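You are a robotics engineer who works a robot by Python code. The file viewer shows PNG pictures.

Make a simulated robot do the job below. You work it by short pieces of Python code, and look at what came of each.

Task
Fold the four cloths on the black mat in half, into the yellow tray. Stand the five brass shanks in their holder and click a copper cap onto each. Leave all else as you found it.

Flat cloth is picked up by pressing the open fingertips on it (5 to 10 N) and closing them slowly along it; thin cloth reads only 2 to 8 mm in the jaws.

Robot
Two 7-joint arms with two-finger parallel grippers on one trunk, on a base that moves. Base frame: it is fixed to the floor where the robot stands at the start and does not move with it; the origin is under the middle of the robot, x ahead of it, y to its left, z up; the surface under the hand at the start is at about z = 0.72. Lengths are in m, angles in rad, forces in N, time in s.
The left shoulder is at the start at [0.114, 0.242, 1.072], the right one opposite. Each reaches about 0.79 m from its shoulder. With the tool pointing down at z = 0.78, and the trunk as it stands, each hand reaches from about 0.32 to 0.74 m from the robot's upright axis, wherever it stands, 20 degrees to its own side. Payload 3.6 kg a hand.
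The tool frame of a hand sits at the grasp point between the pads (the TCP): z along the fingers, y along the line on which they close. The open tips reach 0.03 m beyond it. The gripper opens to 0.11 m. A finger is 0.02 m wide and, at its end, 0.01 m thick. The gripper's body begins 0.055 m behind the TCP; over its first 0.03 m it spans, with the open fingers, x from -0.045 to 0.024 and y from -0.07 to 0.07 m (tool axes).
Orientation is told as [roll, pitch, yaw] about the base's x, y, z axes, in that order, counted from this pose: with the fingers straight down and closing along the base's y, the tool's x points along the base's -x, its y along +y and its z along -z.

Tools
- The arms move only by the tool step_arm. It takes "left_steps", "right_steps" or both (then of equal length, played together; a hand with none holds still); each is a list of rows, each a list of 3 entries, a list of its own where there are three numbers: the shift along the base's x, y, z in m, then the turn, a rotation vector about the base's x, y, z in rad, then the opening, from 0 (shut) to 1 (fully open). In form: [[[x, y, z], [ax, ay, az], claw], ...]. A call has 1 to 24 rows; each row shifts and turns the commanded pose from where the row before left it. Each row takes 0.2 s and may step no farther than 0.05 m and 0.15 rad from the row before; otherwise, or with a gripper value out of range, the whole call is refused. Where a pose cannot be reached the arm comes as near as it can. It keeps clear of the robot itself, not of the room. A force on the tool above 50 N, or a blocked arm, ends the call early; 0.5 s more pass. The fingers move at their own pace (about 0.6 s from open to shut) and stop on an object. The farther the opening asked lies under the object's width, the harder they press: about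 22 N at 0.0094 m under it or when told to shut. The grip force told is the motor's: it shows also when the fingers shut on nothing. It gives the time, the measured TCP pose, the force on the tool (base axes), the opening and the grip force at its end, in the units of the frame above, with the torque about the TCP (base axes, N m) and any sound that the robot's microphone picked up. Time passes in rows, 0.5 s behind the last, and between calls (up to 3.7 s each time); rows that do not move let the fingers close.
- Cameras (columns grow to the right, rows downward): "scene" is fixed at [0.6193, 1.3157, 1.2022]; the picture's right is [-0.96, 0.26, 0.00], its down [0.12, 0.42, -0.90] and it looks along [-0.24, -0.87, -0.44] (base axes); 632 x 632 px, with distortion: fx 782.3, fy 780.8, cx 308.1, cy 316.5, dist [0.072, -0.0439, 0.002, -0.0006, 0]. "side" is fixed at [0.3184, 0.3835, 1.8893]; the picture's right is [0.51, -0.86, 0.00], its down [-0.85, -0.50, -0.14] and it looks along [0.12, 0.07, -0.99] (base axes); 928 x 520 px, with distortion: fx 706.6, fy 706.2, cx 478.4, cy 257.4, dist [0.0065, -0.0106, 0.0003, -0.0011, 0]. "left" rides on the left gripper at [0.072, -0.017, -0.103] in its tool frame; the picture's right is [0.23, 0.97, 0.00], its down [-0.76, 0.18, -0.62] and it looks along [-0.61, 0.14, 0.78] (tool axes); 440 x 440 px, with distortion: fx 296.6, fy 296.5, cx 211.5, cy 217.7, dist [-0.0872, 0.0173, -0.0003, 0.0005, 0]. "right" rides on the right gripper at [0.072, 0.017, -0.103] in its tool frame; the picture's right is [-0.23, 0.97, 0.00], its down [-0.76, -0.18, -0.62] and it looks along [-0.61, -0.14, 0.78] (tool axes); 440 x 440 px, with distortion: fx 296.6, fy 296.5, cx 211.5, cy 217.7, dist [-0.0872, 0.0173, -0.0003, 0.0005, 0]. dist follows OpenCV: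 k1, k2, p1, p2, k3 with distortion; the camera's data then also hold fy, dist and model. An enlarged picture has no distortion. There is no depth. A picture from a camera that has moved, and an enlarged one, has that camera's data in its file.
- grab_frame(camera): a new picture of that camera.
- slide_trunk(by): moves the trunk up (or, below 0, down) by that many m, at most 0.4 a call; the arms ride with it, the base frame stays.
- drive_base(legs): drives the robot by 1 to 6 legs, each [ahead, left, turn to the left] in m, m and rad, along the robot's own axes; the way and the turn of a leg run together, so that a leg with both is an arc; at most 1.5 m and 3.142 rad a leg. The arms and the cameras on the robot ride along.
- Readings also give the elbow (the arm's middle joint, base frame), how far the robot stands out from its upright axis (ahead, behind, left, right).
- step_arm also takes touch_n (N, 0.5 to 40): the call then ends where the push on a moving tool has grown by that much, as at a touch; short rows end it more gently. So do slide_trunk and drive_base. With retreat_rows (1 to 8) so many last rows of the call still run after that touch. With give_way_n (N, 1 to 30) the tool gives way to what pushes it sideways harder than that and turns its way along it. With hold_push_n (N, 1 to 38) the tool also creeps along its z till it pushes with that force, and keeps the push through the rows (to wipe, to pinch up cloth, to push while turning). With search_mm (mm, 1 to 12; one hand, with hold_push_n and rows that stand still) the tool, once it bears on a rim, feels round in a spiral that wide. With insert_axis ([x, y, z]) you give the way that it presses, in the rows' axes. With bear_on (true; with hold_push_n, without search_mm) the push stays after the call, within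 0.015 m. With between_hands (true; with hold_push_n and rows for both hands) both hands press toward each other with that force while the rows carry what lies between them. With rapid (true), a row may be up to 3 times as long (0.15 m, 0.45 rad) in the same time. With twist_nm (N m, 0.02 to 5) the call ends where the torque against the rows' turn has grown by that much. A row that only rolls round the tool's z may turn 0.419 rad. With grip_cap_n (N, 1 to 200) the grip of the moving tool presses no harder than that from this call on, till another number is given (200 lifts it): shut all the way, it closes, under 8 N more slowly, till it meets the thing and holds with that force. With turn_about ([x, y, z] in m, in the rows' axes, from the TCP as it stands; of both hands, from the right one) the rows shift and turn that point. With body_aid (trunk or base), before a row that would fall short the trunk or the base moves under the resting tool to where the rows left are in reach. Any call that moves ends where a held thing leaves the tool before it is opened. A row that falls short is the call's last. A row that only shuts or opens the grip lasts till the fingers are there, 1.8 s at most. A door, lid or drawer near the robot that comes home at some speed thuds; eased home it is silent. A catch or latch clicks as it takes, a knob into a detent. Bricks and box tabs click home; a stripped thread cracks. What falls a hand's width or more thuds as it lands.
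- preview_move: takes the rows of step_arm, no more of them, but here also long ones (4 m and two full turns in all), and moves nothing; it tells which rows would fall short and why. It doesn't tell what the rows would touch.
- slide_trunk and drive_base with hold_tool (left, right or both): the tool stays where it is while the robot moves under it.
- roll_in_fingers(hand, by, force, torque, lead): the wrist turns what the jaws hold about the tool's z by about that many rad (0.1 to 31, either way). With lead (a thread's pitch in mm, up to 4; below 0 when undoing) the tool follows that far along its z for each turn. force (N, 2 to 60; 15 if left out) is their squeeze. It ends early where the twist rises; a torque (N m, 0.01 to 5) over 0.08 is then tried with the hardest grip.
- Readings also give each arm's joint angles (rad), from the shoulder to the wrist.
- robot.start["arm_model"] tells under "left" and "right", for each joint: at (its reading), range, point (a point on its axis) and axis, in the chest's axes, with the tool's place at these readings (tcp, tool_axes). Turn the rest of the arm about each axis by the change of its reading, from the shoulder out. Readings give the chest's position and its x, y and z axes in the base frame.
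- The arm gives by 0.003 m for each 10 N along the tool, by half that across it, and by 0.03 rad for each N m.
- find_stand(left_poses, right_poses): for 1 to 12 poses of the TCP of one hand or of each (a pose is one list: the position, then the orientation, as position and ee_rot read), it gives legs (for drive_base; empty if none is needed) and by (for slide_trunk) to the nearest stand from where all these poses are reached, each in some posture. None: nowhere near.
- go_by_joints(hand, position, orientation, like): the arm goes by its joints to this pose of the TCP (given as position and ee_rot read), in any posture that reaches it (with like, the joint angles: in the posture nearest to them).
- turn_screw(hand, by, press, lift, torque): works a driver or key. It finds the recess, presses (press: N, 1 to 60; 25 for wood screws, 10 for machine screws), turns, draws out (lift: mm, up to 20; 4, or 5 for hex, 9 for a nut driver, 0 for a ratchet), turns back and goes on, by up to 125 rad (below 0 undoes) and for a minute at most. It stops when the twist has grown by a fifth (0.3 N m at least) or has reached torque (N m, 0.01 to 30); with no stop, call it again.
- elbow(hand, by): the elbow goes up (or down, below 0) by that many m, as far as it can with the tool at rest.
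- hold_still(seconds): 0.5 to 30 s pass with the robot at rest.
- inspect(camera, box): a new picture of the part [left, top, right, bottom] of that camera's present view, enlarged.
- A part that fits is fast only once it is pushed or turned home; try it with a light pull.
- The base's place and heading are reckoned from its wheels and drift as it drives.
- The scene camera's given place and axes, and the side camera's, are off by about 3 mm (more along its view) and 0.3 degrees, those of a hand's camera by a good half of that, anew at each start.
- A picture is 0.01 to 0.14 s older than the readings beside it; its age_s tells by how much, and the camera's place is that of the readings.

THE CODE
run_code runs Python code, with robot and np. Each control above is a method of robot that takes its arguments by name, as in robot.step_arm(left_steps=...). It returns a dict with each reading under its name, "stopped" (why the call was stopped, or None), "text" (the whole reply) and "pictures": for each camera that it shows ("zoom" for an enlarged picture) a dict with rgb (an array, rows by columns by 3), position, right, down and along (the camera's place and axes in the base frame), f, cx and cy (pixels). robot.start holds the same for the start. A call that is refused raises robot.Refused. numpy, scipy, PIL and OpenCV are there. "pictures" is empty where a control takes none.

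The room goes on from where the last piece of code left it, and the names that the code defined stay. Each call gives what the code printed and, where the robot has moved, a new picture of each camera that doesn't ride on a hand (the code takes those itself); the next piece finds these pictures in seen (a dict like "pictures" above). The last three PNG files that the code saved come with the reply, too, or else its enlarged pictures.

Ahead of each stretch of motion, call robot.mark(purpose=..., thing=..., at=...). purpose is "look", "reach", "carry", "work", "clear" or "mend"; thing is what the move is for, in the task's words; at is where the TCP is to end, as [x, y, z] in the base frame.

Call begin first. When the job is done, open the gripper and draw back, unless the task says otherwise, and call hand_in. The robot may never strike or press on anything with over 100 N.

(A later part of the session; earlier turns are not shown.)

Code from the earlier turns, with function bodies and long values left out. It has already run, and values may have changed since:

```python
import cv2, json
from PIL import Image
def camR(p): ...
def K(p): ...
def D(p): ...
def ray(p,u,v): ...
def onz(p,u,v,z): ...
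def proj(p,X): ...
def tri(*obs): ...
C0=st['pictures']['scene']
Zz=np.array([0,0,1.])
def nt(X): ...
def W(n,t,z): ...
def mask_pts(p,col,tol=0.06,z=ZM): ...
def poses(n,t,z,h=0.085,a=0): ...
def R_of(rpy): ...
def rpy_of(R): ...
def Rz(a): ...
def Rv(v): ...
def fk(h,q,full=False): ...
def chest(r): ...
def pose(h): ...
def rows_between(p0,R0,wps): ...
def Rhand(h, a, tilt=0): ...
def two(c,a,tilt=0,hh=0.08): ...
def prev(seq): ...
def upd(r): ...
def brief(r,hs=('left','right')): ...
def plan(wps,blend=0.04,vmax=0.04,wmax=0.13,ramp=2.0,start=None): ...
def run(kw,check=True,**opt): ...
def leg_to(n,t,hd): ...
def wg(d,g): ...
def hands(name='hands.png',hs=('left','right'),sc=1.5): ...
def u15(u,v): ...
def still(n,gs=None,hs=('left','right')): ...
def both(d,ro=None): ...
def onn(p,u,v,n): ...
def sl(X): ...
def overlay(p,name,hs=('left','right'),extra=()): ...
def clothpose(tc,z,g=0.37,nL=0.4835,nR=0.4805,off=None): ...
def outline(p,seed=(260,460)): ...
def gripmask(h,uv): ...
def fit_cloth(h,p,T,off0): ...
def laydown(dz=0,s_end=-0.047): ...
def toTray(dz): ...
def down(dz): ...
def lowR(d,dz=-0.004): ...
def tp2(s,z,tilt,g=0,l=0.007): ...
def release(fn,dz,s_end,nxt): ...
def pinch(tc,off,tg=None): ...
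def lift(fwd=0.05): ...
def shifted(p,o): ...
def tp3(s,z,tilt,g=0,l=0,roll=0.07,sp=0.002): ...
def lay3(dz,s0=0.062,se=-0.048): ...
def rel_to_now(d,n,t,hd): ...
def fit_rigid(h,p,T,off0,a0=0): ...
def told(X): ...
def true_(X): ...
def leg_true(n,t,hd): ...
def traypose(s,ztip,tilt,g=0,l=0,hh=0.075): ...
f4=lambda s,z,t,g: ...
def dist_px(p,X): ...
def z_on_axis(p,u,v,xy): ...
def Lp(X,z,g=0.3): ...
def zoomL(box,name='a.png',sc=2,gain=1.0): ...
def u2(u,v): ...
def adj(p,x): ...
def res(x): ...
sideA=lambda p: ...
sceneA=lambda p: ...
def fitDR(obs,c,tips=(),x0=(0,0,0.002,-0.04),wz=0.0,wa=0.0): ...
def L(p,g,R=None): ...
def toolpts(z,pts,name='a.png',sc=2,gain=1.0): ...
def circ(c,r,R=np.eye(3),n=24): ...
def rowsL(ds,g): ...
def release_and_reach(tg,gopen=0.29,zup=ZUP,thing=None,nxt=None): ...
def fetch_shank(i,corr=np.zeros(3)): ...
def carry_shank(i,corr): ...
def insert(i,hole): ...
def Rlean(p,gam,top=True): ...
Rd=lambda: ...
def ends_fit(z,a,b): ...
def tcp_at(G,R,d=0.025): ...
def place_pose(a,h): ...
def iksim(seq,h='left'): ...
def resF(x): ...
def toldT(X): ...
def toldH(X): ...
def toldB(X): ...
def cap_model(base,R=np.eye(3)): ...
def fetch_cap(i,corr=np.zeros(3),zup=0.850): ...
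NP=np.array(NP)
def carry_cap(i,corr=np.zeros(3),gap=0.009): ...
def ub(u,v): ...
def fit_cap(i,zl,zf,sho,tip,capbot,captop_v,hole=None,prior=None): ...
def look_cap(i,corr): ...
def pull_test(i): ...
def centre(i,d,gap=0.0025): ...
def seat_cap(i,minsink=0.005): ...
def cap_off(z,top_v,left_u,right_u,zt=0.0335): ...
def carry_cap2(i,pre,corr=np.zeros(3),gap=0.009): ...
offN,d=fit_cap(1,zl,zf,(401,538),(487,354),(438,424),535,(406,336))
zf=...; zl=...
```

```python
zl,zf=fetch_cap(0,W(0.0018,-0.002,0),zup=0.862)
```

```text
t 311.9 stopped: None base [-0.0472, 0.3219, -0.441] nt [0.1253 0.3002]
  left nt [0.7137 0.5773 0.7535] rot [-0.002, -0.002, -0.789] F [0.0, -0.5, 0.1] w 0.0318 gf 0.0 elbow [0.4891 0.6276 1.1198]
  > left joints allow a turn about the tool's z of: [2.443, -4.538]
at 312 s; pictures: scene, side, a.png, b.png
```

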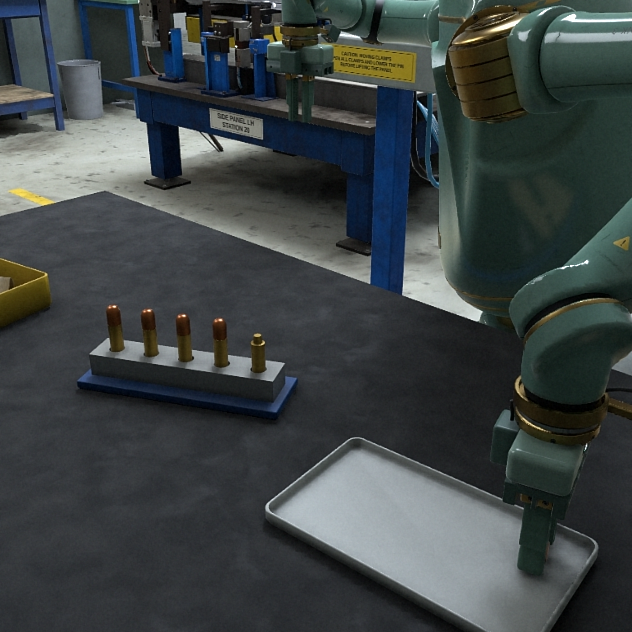

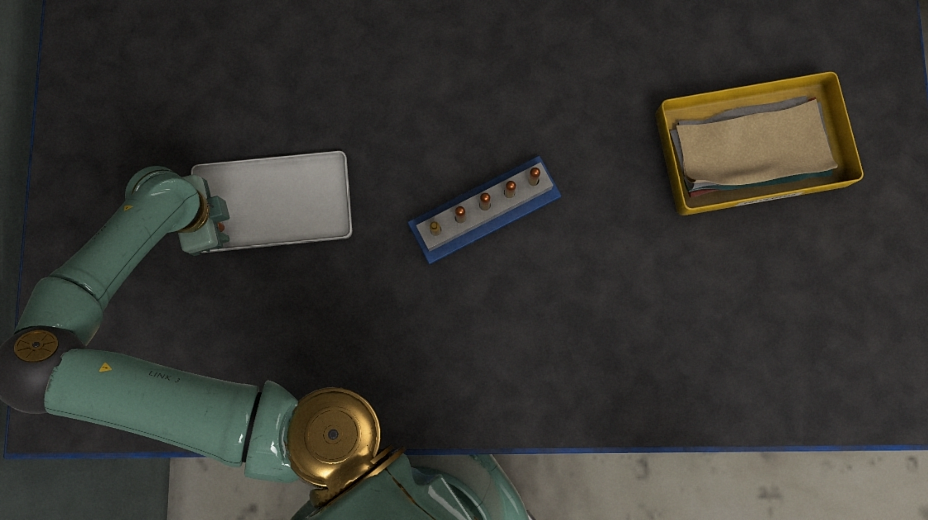

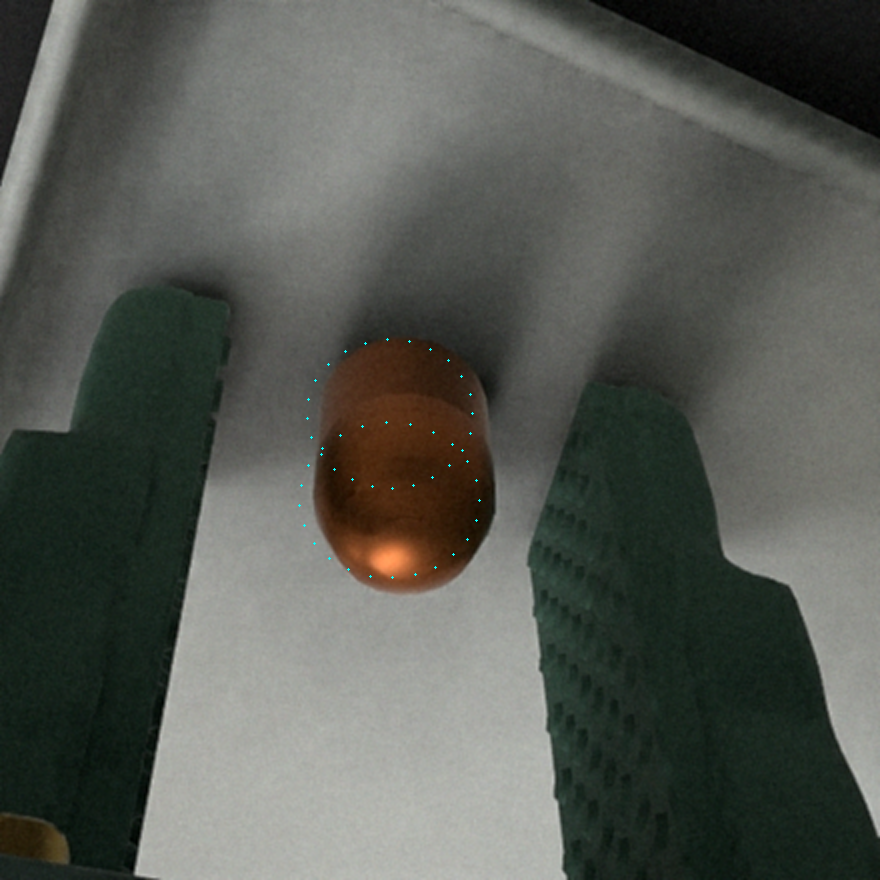

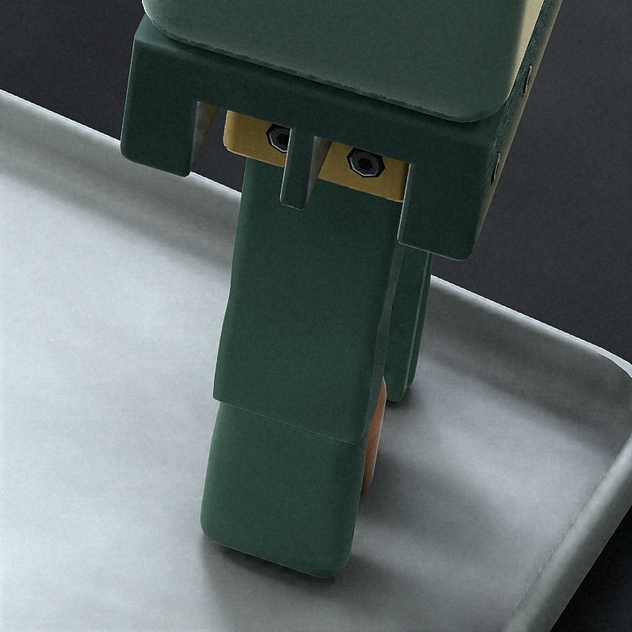

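```python
zl,zf=carry_cap2(0,W(0.001,0.0003,0.0022),W(-0.0003,-0.0025,0.0),gap=0.007)
```

```text
t 312.6 stopped: None base [-0.0472, 0.3219, -0.441] nt [0.1253 0.3002]
  left nt [0.7154 0.5777 0.756 ] rot [-0.002, 0.0, -0.789] F [0.3, -0.5, -0.1] w 0.0148 gf 22.1 elbow [0.4895 0.6263 1.1211]
  > left joints allow a turn about the tool's z of: [2.443, -4.538]
t 316.2 stopped: None base [-0.0472, 0.3219, -0.441] nt [0.1253 0.3002]
  left nt [0.6812 0.2186 0.8409] rot [-0.002, 0.002, -0.794] F [0.3, -0.7, -0.2] w 0.0148 gf 22.3 elbow [0.6573 0.5    1.0958]
  > left joints allow a turn about the tool's z of: [3.665, -2.269]
at 316 s; pictures: scene, side, a.png, b.png
```

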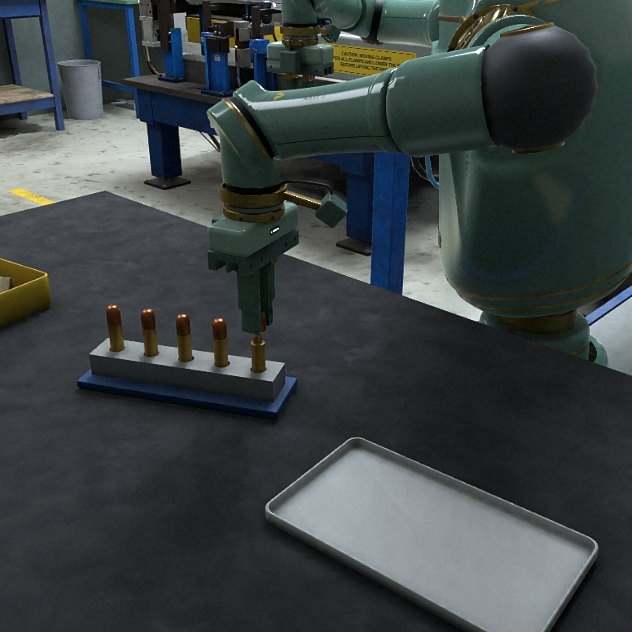

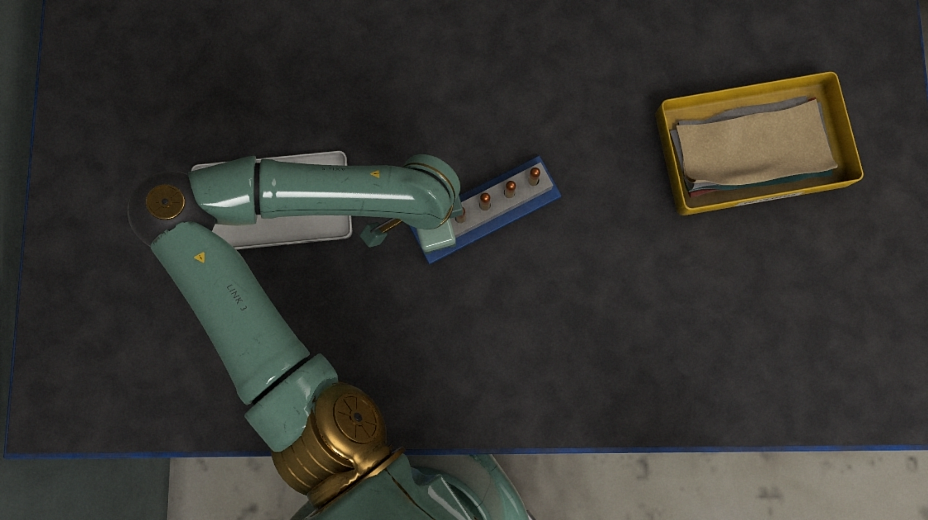

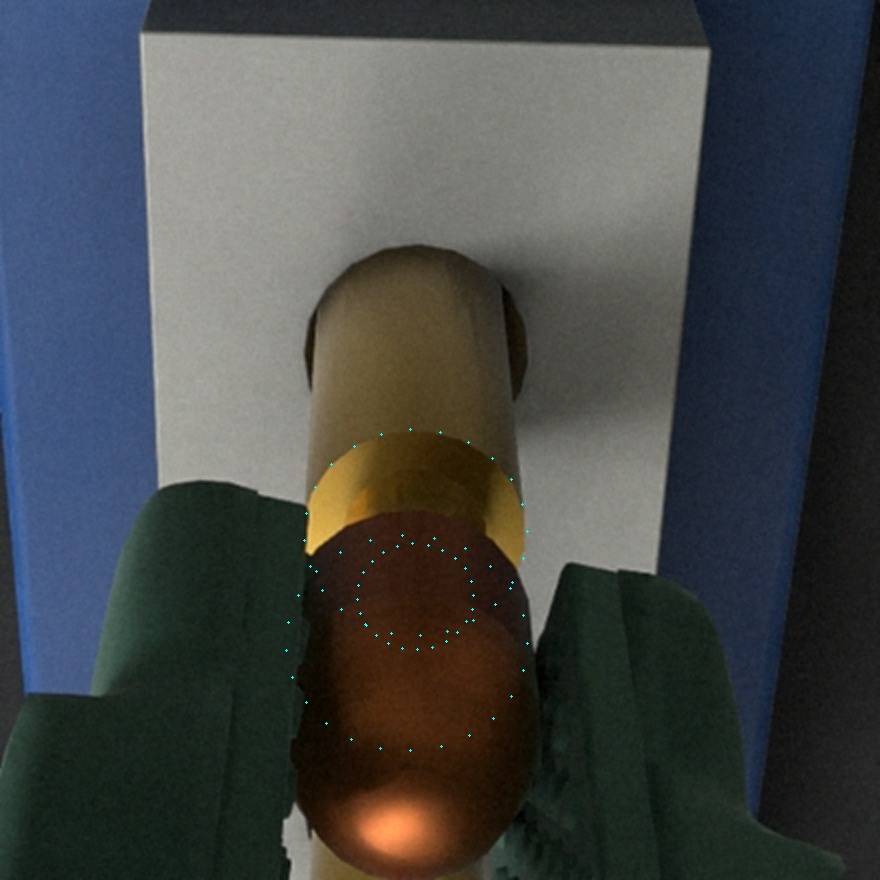

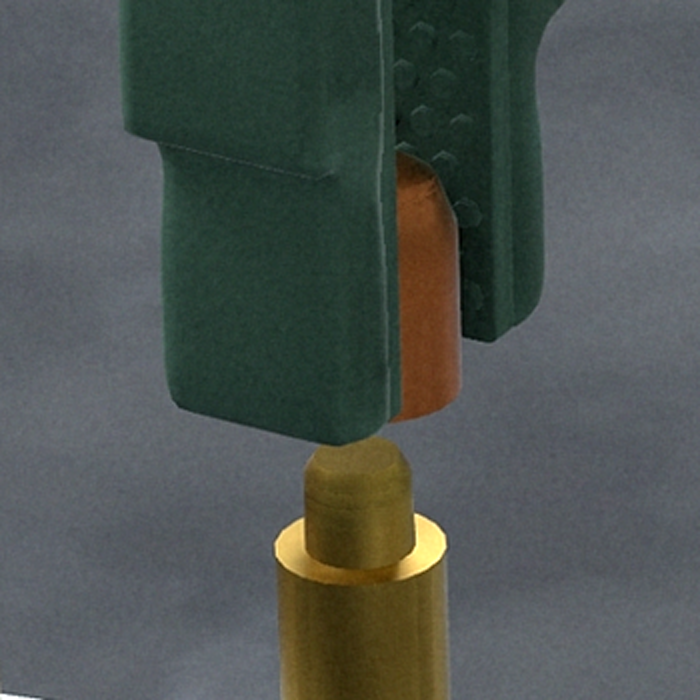

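```python
offN,d=fit_cap(0,zl,zf,(416,534),(493,343),(462,422),511,(416,347))
if np.linalg.norm(d[:2])<0.004:
    centre(0,d,gap=0.003);zl,zf=look_cap(0,offN)
```

```text
off nt [-0.0004 -0.0022  0.0003] cap in tool [0.0023 0.0323] res [ 0.3  0.1 -1.4 -0.1 -0.5 -0.1 -0.1 -0.  -0. ]
cap to nipple nt [ 0.0009 -0.0016 -0.0077]
t 316.9 stopped: None base [-0.0472, 0.3219, -0.441] nt [0.1253 0.3002]
  left nt [0.6829 0.2168 0.8358] rot [-0.002, 0.002, -0.794] F [0.2, 0.1, -0.4] w 0.0148 gf 22.2 elbow [0.6592 0.4975 1.0921]
  > left joints allow a turn about the tool's z of: [3.665, -2.269]
at 317 s; pictures: scene, side, a.png, b.png
```

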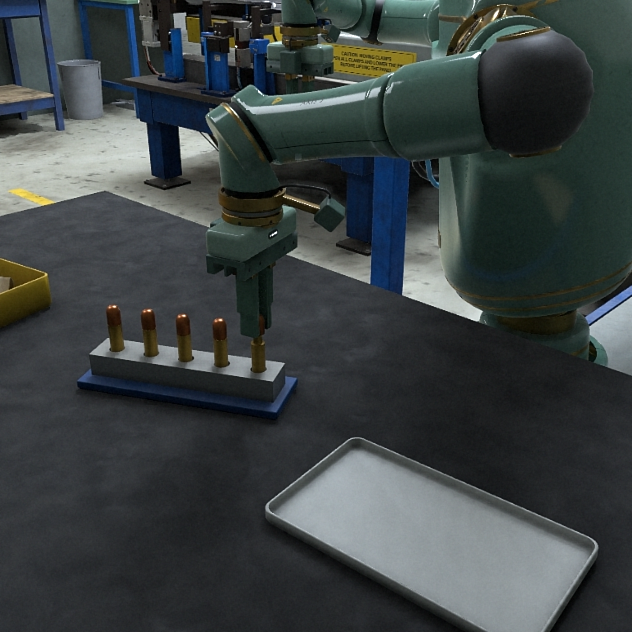

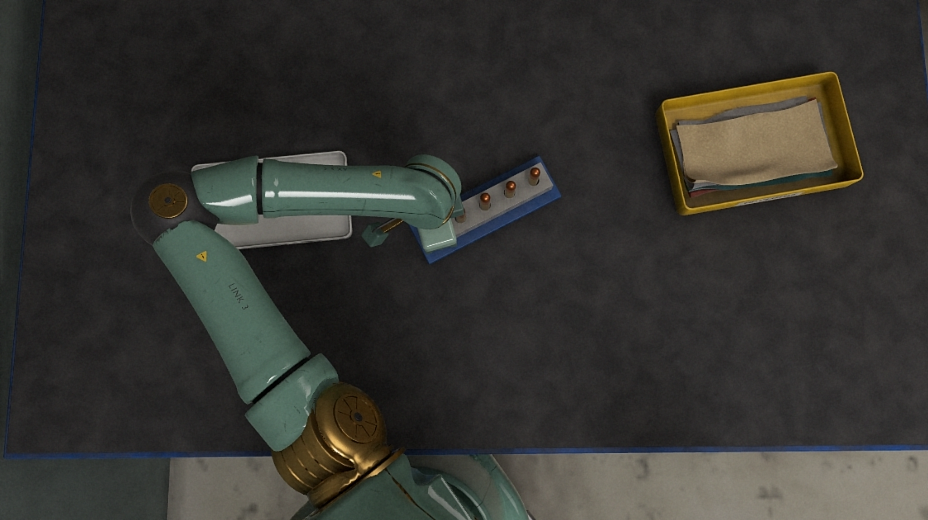

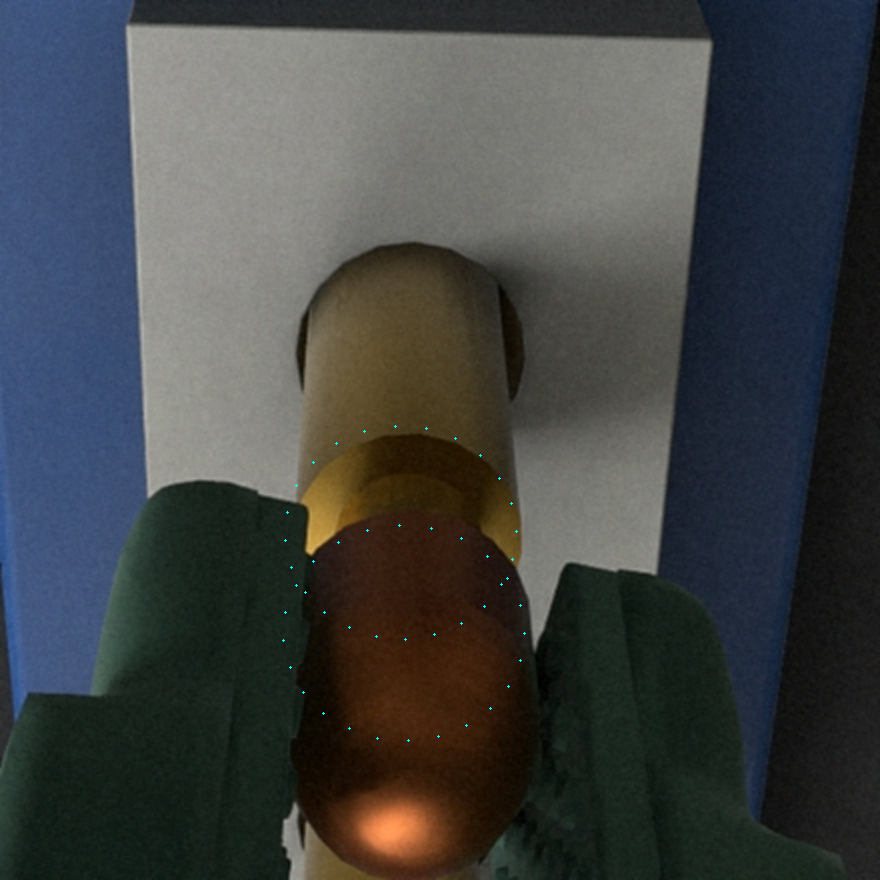

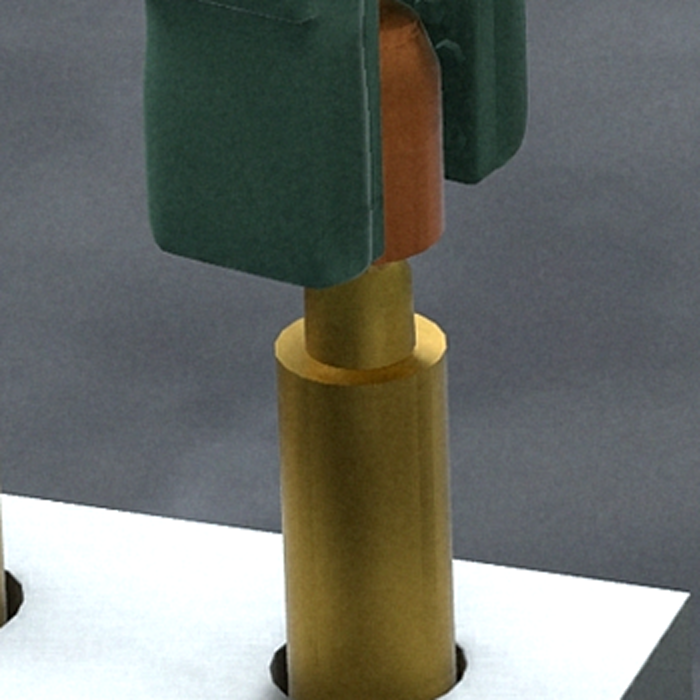

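```python
seat_cap(0,minsink=0.007)
```

```text
t 319.0 stopped: stopped in row 8 (left hand): the force on the tool changed by as much as was asked; the commanded pose now lies on the row's line, as far along as the tool got base [-0.0472, 0.3219, -0.441] nt [0.1253 0.3002]
  left nt [0.6824 0.2164 0.8261] rot [-0.002, 0.002, -0.794] F [0.3, -0.5, 1.6] w 0.0148 gf 21.9 elbow [0.6609 0.4963 1.088 ]
  > left joints allow a turn about the tool's z of: [3.665, -2.269]
  > stopped in row 8 (left hand): the force on the tool changed by as much as was asked; the commanded pose now lies on the row's line, as far along as the tool got
sank 0.009700000000000042
t 320.7 stopped: None base [-0.0472, 0.3219, -0.441] nt [0.1253 0.3002]
  left nt [0.6826 0.2165 0.8231] rot [0.0, -0.004, -0.792] F [0.1, -0.3, 17.5] w 0.0152 gf 21.8 elbow [0.6609 0.4963 1.088 ]
  > left joints allow a turn about the tool's z of: [3.665, -2.269]
  > heard: snap
t 321.4 stopped: None base [-0.0472, 0.3219, -0.441] nt [0.1253 0.3002]
  left nt [0.6825 0.217  0.8252] rot [-0.002, 0.002, -0.794] F [0.3, -0.5, -1.4] w 0.0148 gf 21.8 elbow [0.6602 0.4969 1.089 ]
  > left joints allow a turn about the tool's z of: [3.665, -2.269]
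rose 0.0020999999999999908
at 321 s; pictures: scene, side, c.png
```

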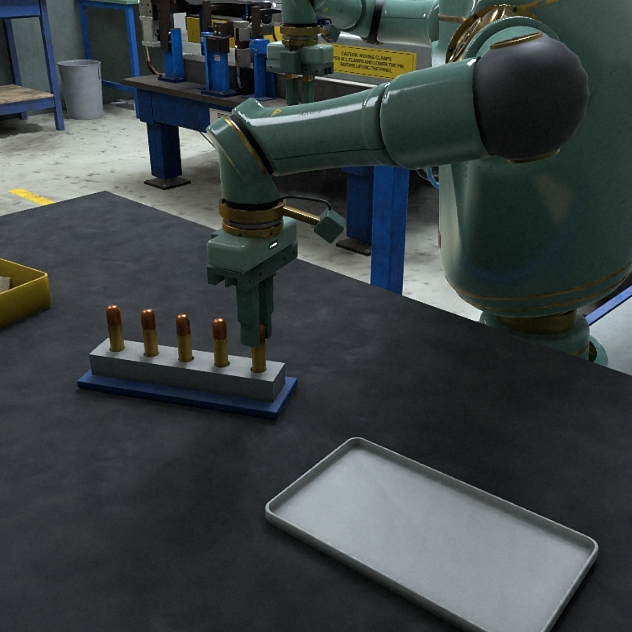

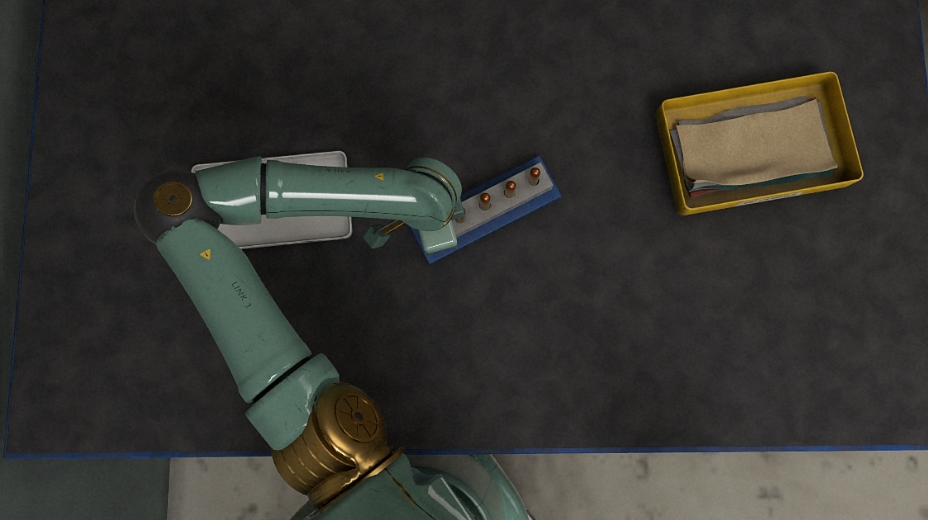

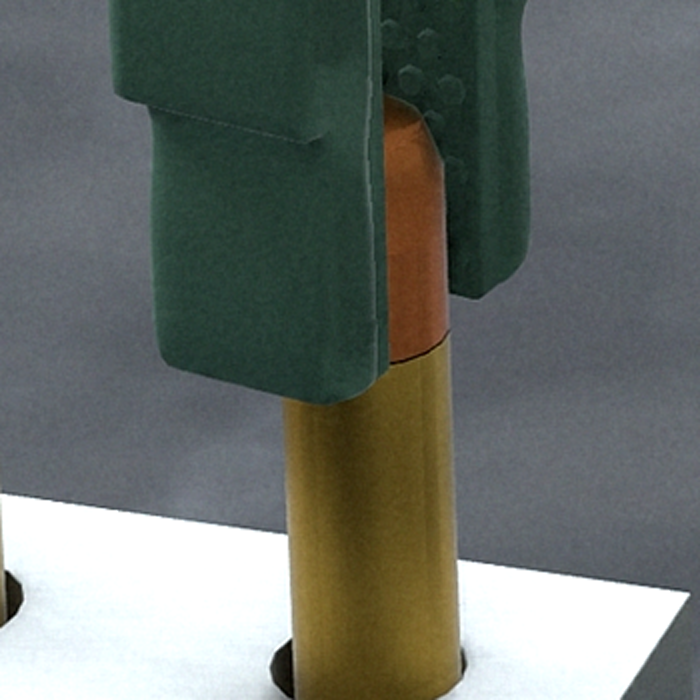

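```python
p0=pose('left')[0]
tg=W(0.57,0.27,0.94)
print(p0,tg)
kw=plan([L([*p0[:2],0.905],0.6),L(tg,0.8)],vmax=0.034,blend=[0.03],ramp=2.5)
rows=[[[0,0,0],[0,0,0],0.35]]+[[a,b,max(g,0.35)] for a,b,g in kw['left_steps']]
for x in rows: print(np.round(x[0],4),np.round(x[1],3),round(x[2],2))
pv=robot.preview_move(left_steps=rows);print(pv['text'][:500])
```

```text
[0.4733 0.5375 0.8252] [0.3495 0.525  0.94  ]
[0 0 0] [0 0 0] 0.35
[0.     0.     0.0061] [-0. -0.  0.] 0.35
[0.     0.     0.0183] [-0.    -0.001  0.   ] 0.35
[-0.0002 -0.      0.0305] [-0.    -0.001  0.   ] 0.41
[-0.0137 -0.0014  0.0261] [-0.    -0.001  0.   ] 0.6
[-0.0282 -0.0028  0.0108] [-0. -0.  0.] 0.67
[-0.0292 -0.0029  0.0083] [0. 0. 0.] 0.72
[-0.0292 -0.0029  0.0083] [0. 0. 0.] 0.76
[-0.0175 -0.0018  0.005 ] [0. 0. 0.] 0.79
[-0.0058 -0.0006  0.0017] [0. 0. 0.] 0.8
left hand would fall short: row 8, 9, 10 (row 8: joint 4 at its end (1 is at the shoulder); short by 0.029 m and 0.0 rad; the last pose is in reach with the trunk moved by -0.15 m; with body_aid the robot looks for a place from which the rows are in reach)
at 321 s; pictures: scene, side
```

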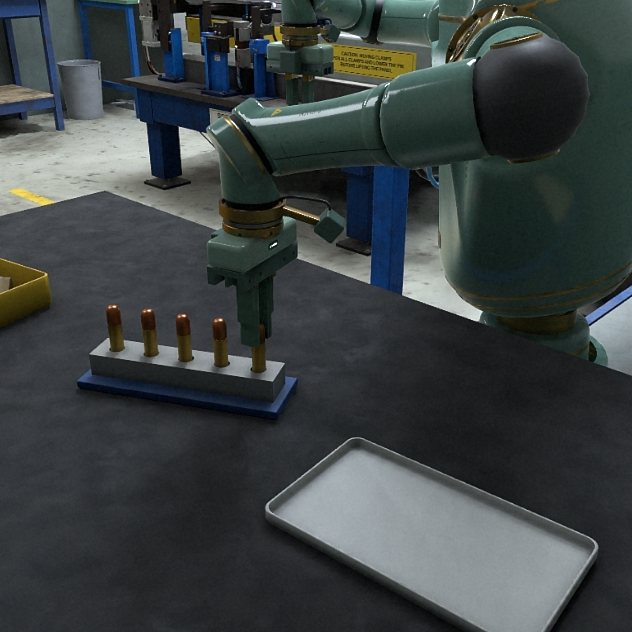

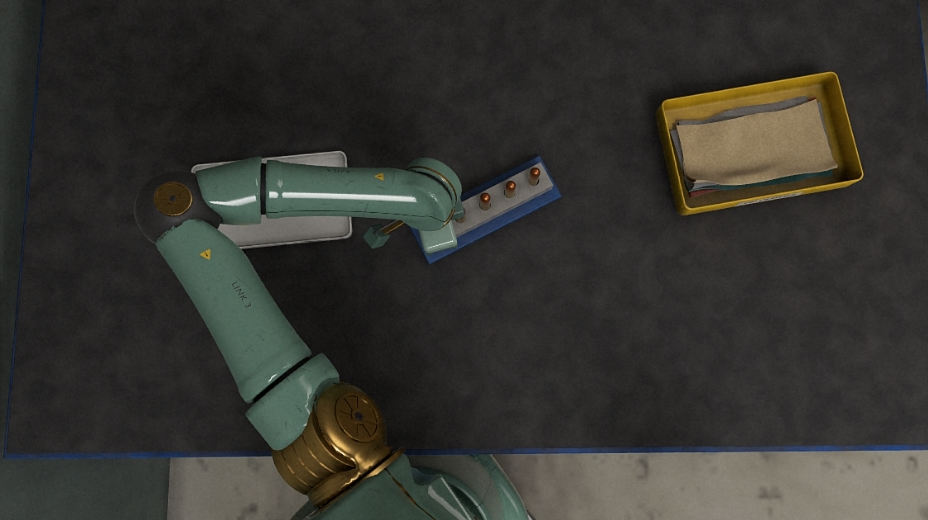

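```python
for tg in (W(0.63,0.28,0.95),W(0.65,0.29,0.95),W(0.67,0.30,0.95)):
    kw=plan([L([*p0[:2],0.905],0.6),L(tg,0.8)],vmax=0.034,blend=[0.03],ramp=2.5)
    rows=[[[0,0,0],[0,0,0],0.35]]+[[a,b,max(g,0.35)] for a,b,g in kw['left_steps']]
    pv=robot.preview_move(left_steps=rows);print(pv['text'][:200])
    if 'fall short' not in pv['text']: break
else: raise SystemExit
robot.mark(purpose='clear',thing='copper cap',at=[float(x) for x in tg])
r=run(dict(left_steps=rows),check=False);brief(r,['left','right'])
def sv(cam,box,name,g=1.3):
    z=robot.inspect(camera=cam,box=box)['pictures']['zoom'];Image.fromarray(np.clip(z['rgb']*g,0,255).astype(np.uint8)).save(name);return z
sv('scene',[85,245,305,425],'a.png',1.5);sv('side',[400,140,575,275],'b.png');sv('side',[640,55,880,235],'c.png')
```

```text
every row is in reach
t 323.9 stopped: None base [-0.0472, 0.3219, -0.441] nt [0.1253 0.3002]
  left nt [0.6296 0.28   0.9499] rot [0.005, -0.004, -0.796] F [0.7, -0.6, -0.2] w 0.0866 gf 0.1 elbow [0.5761 0.5627 1.182 ]
  right nt [ 0.1594 -0.1871  0.9295] rot [-0.002, 0.0, 0.76] F [-0.5, 0.0, 0.0] w 0.0163 gf 0.1 elbow [-0.1197 -0.2265  1.052 ]
  > left joints allow a turn about the tool's z of: [4.363, -2.793]
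at 324 s; pictures: scene, side, a.png, b.png, c.png
```

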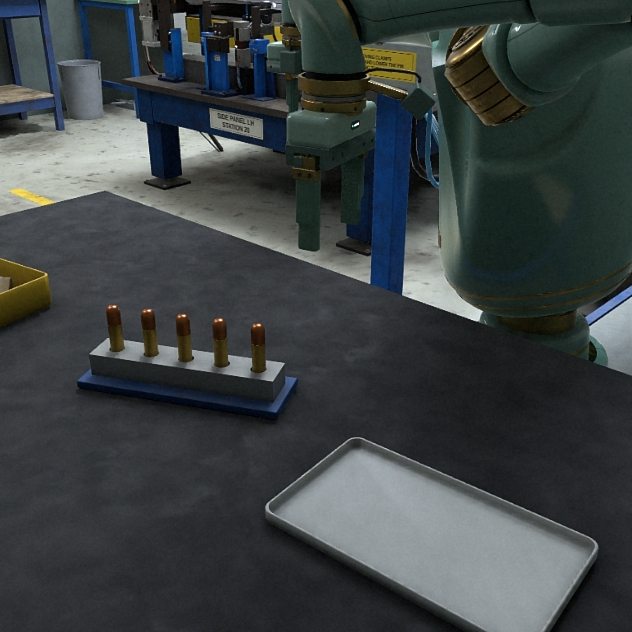

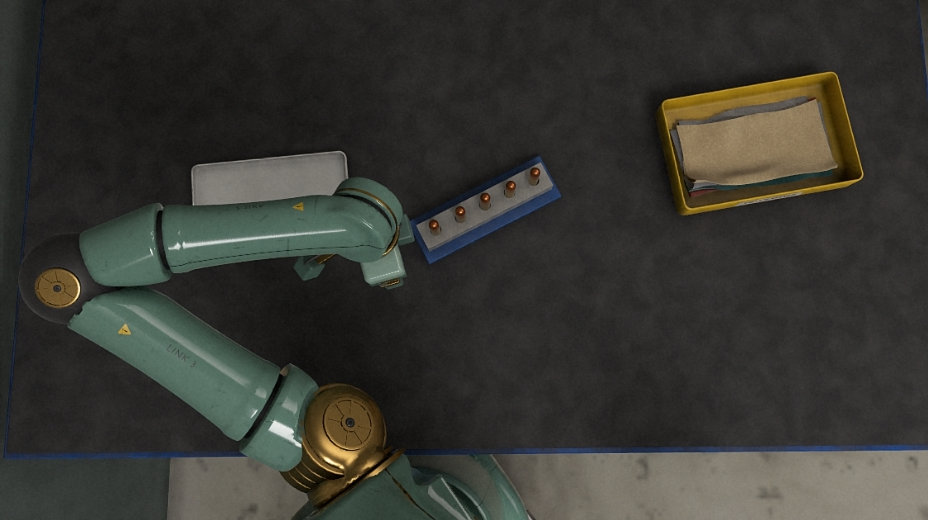

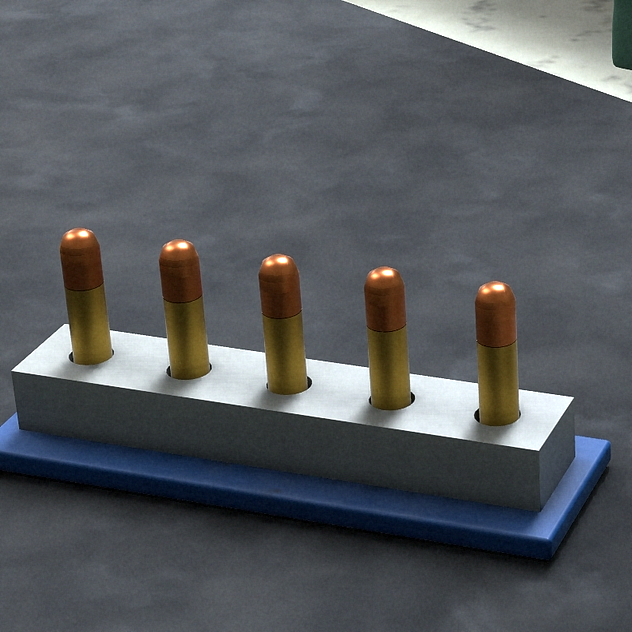

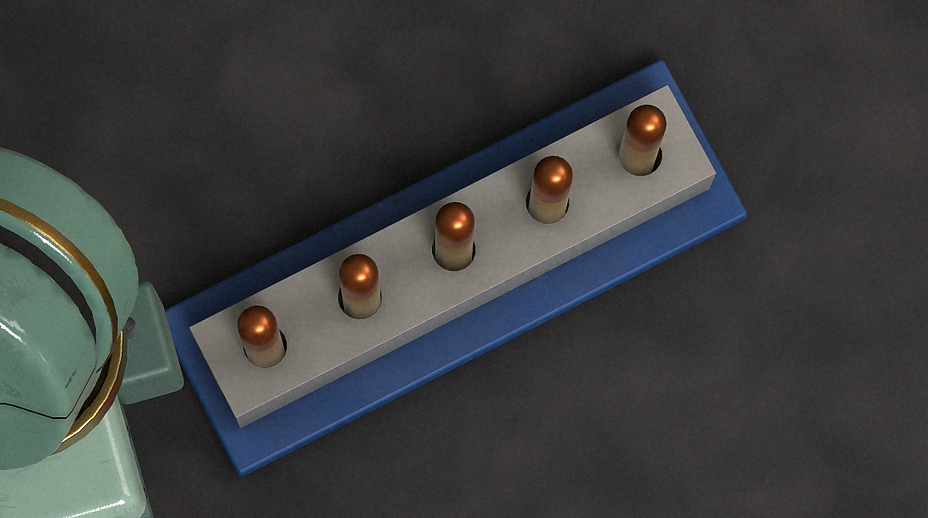

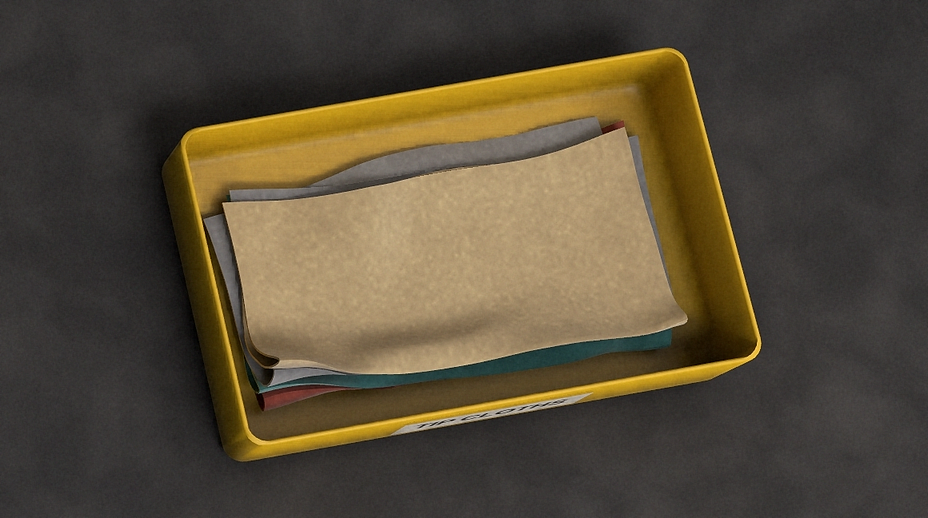

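```python
a0=robot.start['pictures']
s1=robot.grab_frame(camera='side')['pictures']['side']['rgb'];c1=robot.grab_frame(camera='scene')['pictures']['scene']['rgb']
Image.fromarray(np.vstack([a0['side']['rgb'],s1]).astype(np.uint8)).save('a.png')
Image.fromarray(np.hstack([a0['scene']['rgb'],c1]).astype(np.uint8)).save('b.png')
z1=robot.inspect(camera='scene',box=[98,280,203,385])['pictures']['zoom']['rgb'];z2=robot.inspect(camera='scene',box=[180,290,285,395])['pictures']['zoom']['rgb']
Image.fromarray(np.clip(np.hstack([z1,z2])*1.5,0,255).astype(np.uint8)).save('c.png')
```

```text
at 324 s; pictures: a.png, b.png, c.png
```

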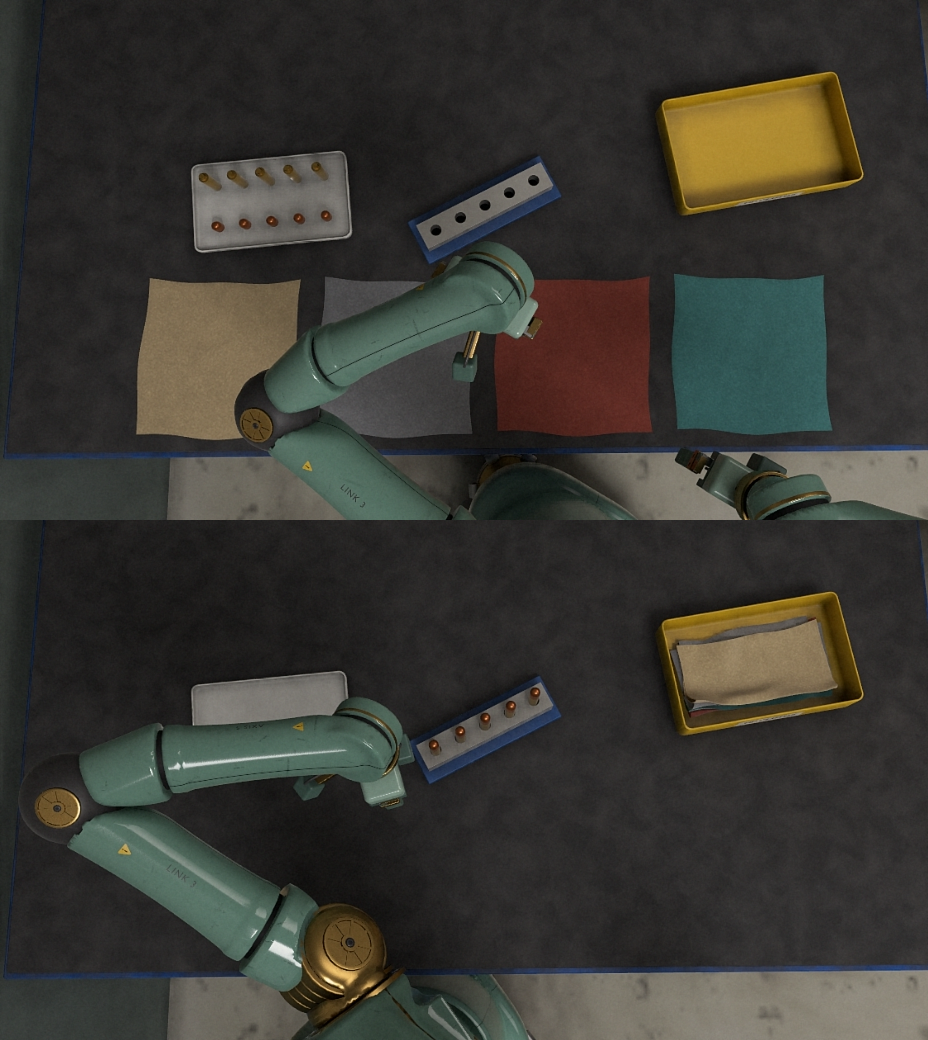

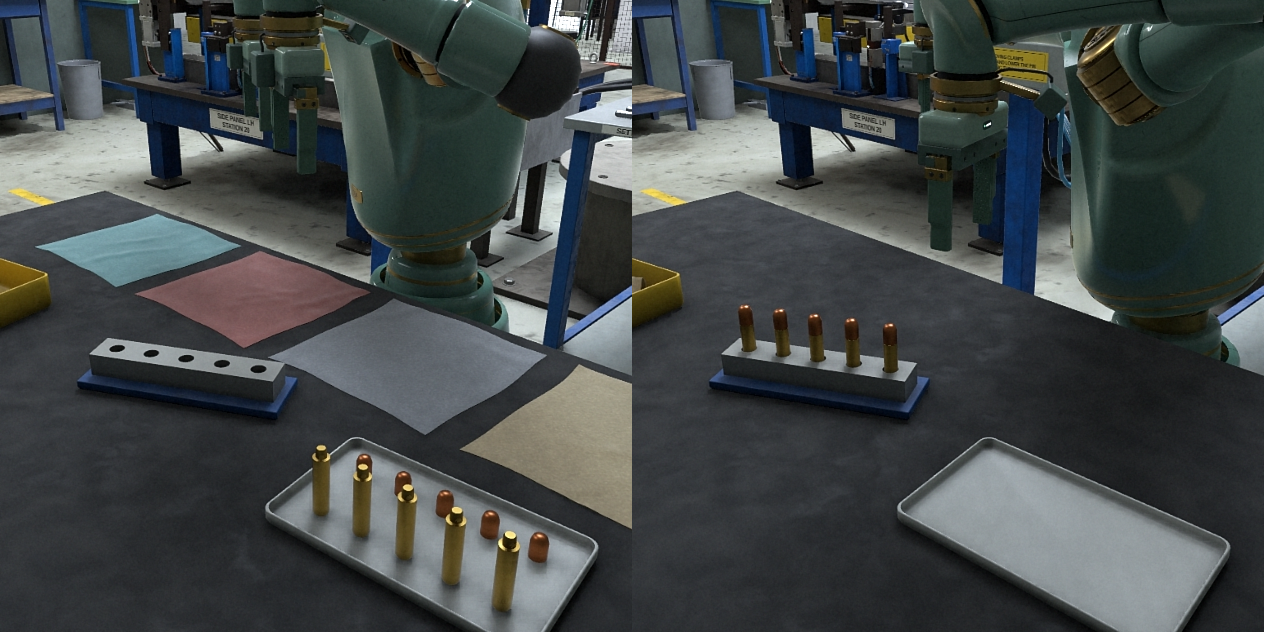

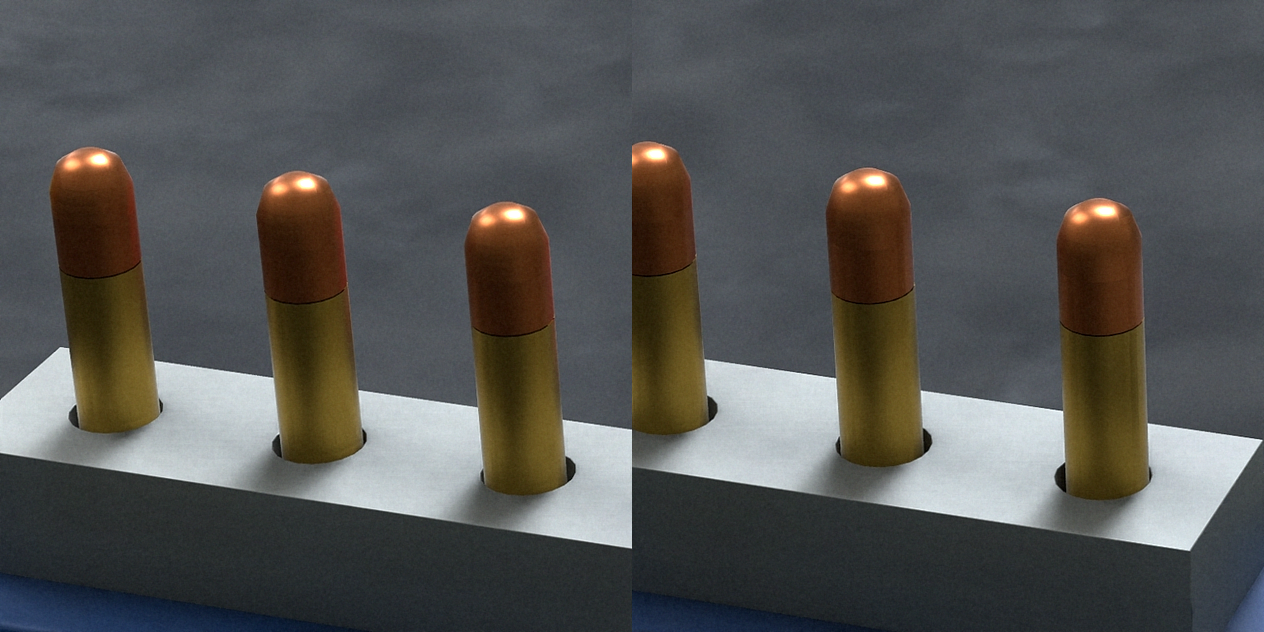

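Request:
hand_in()

```text
Handed in.
```

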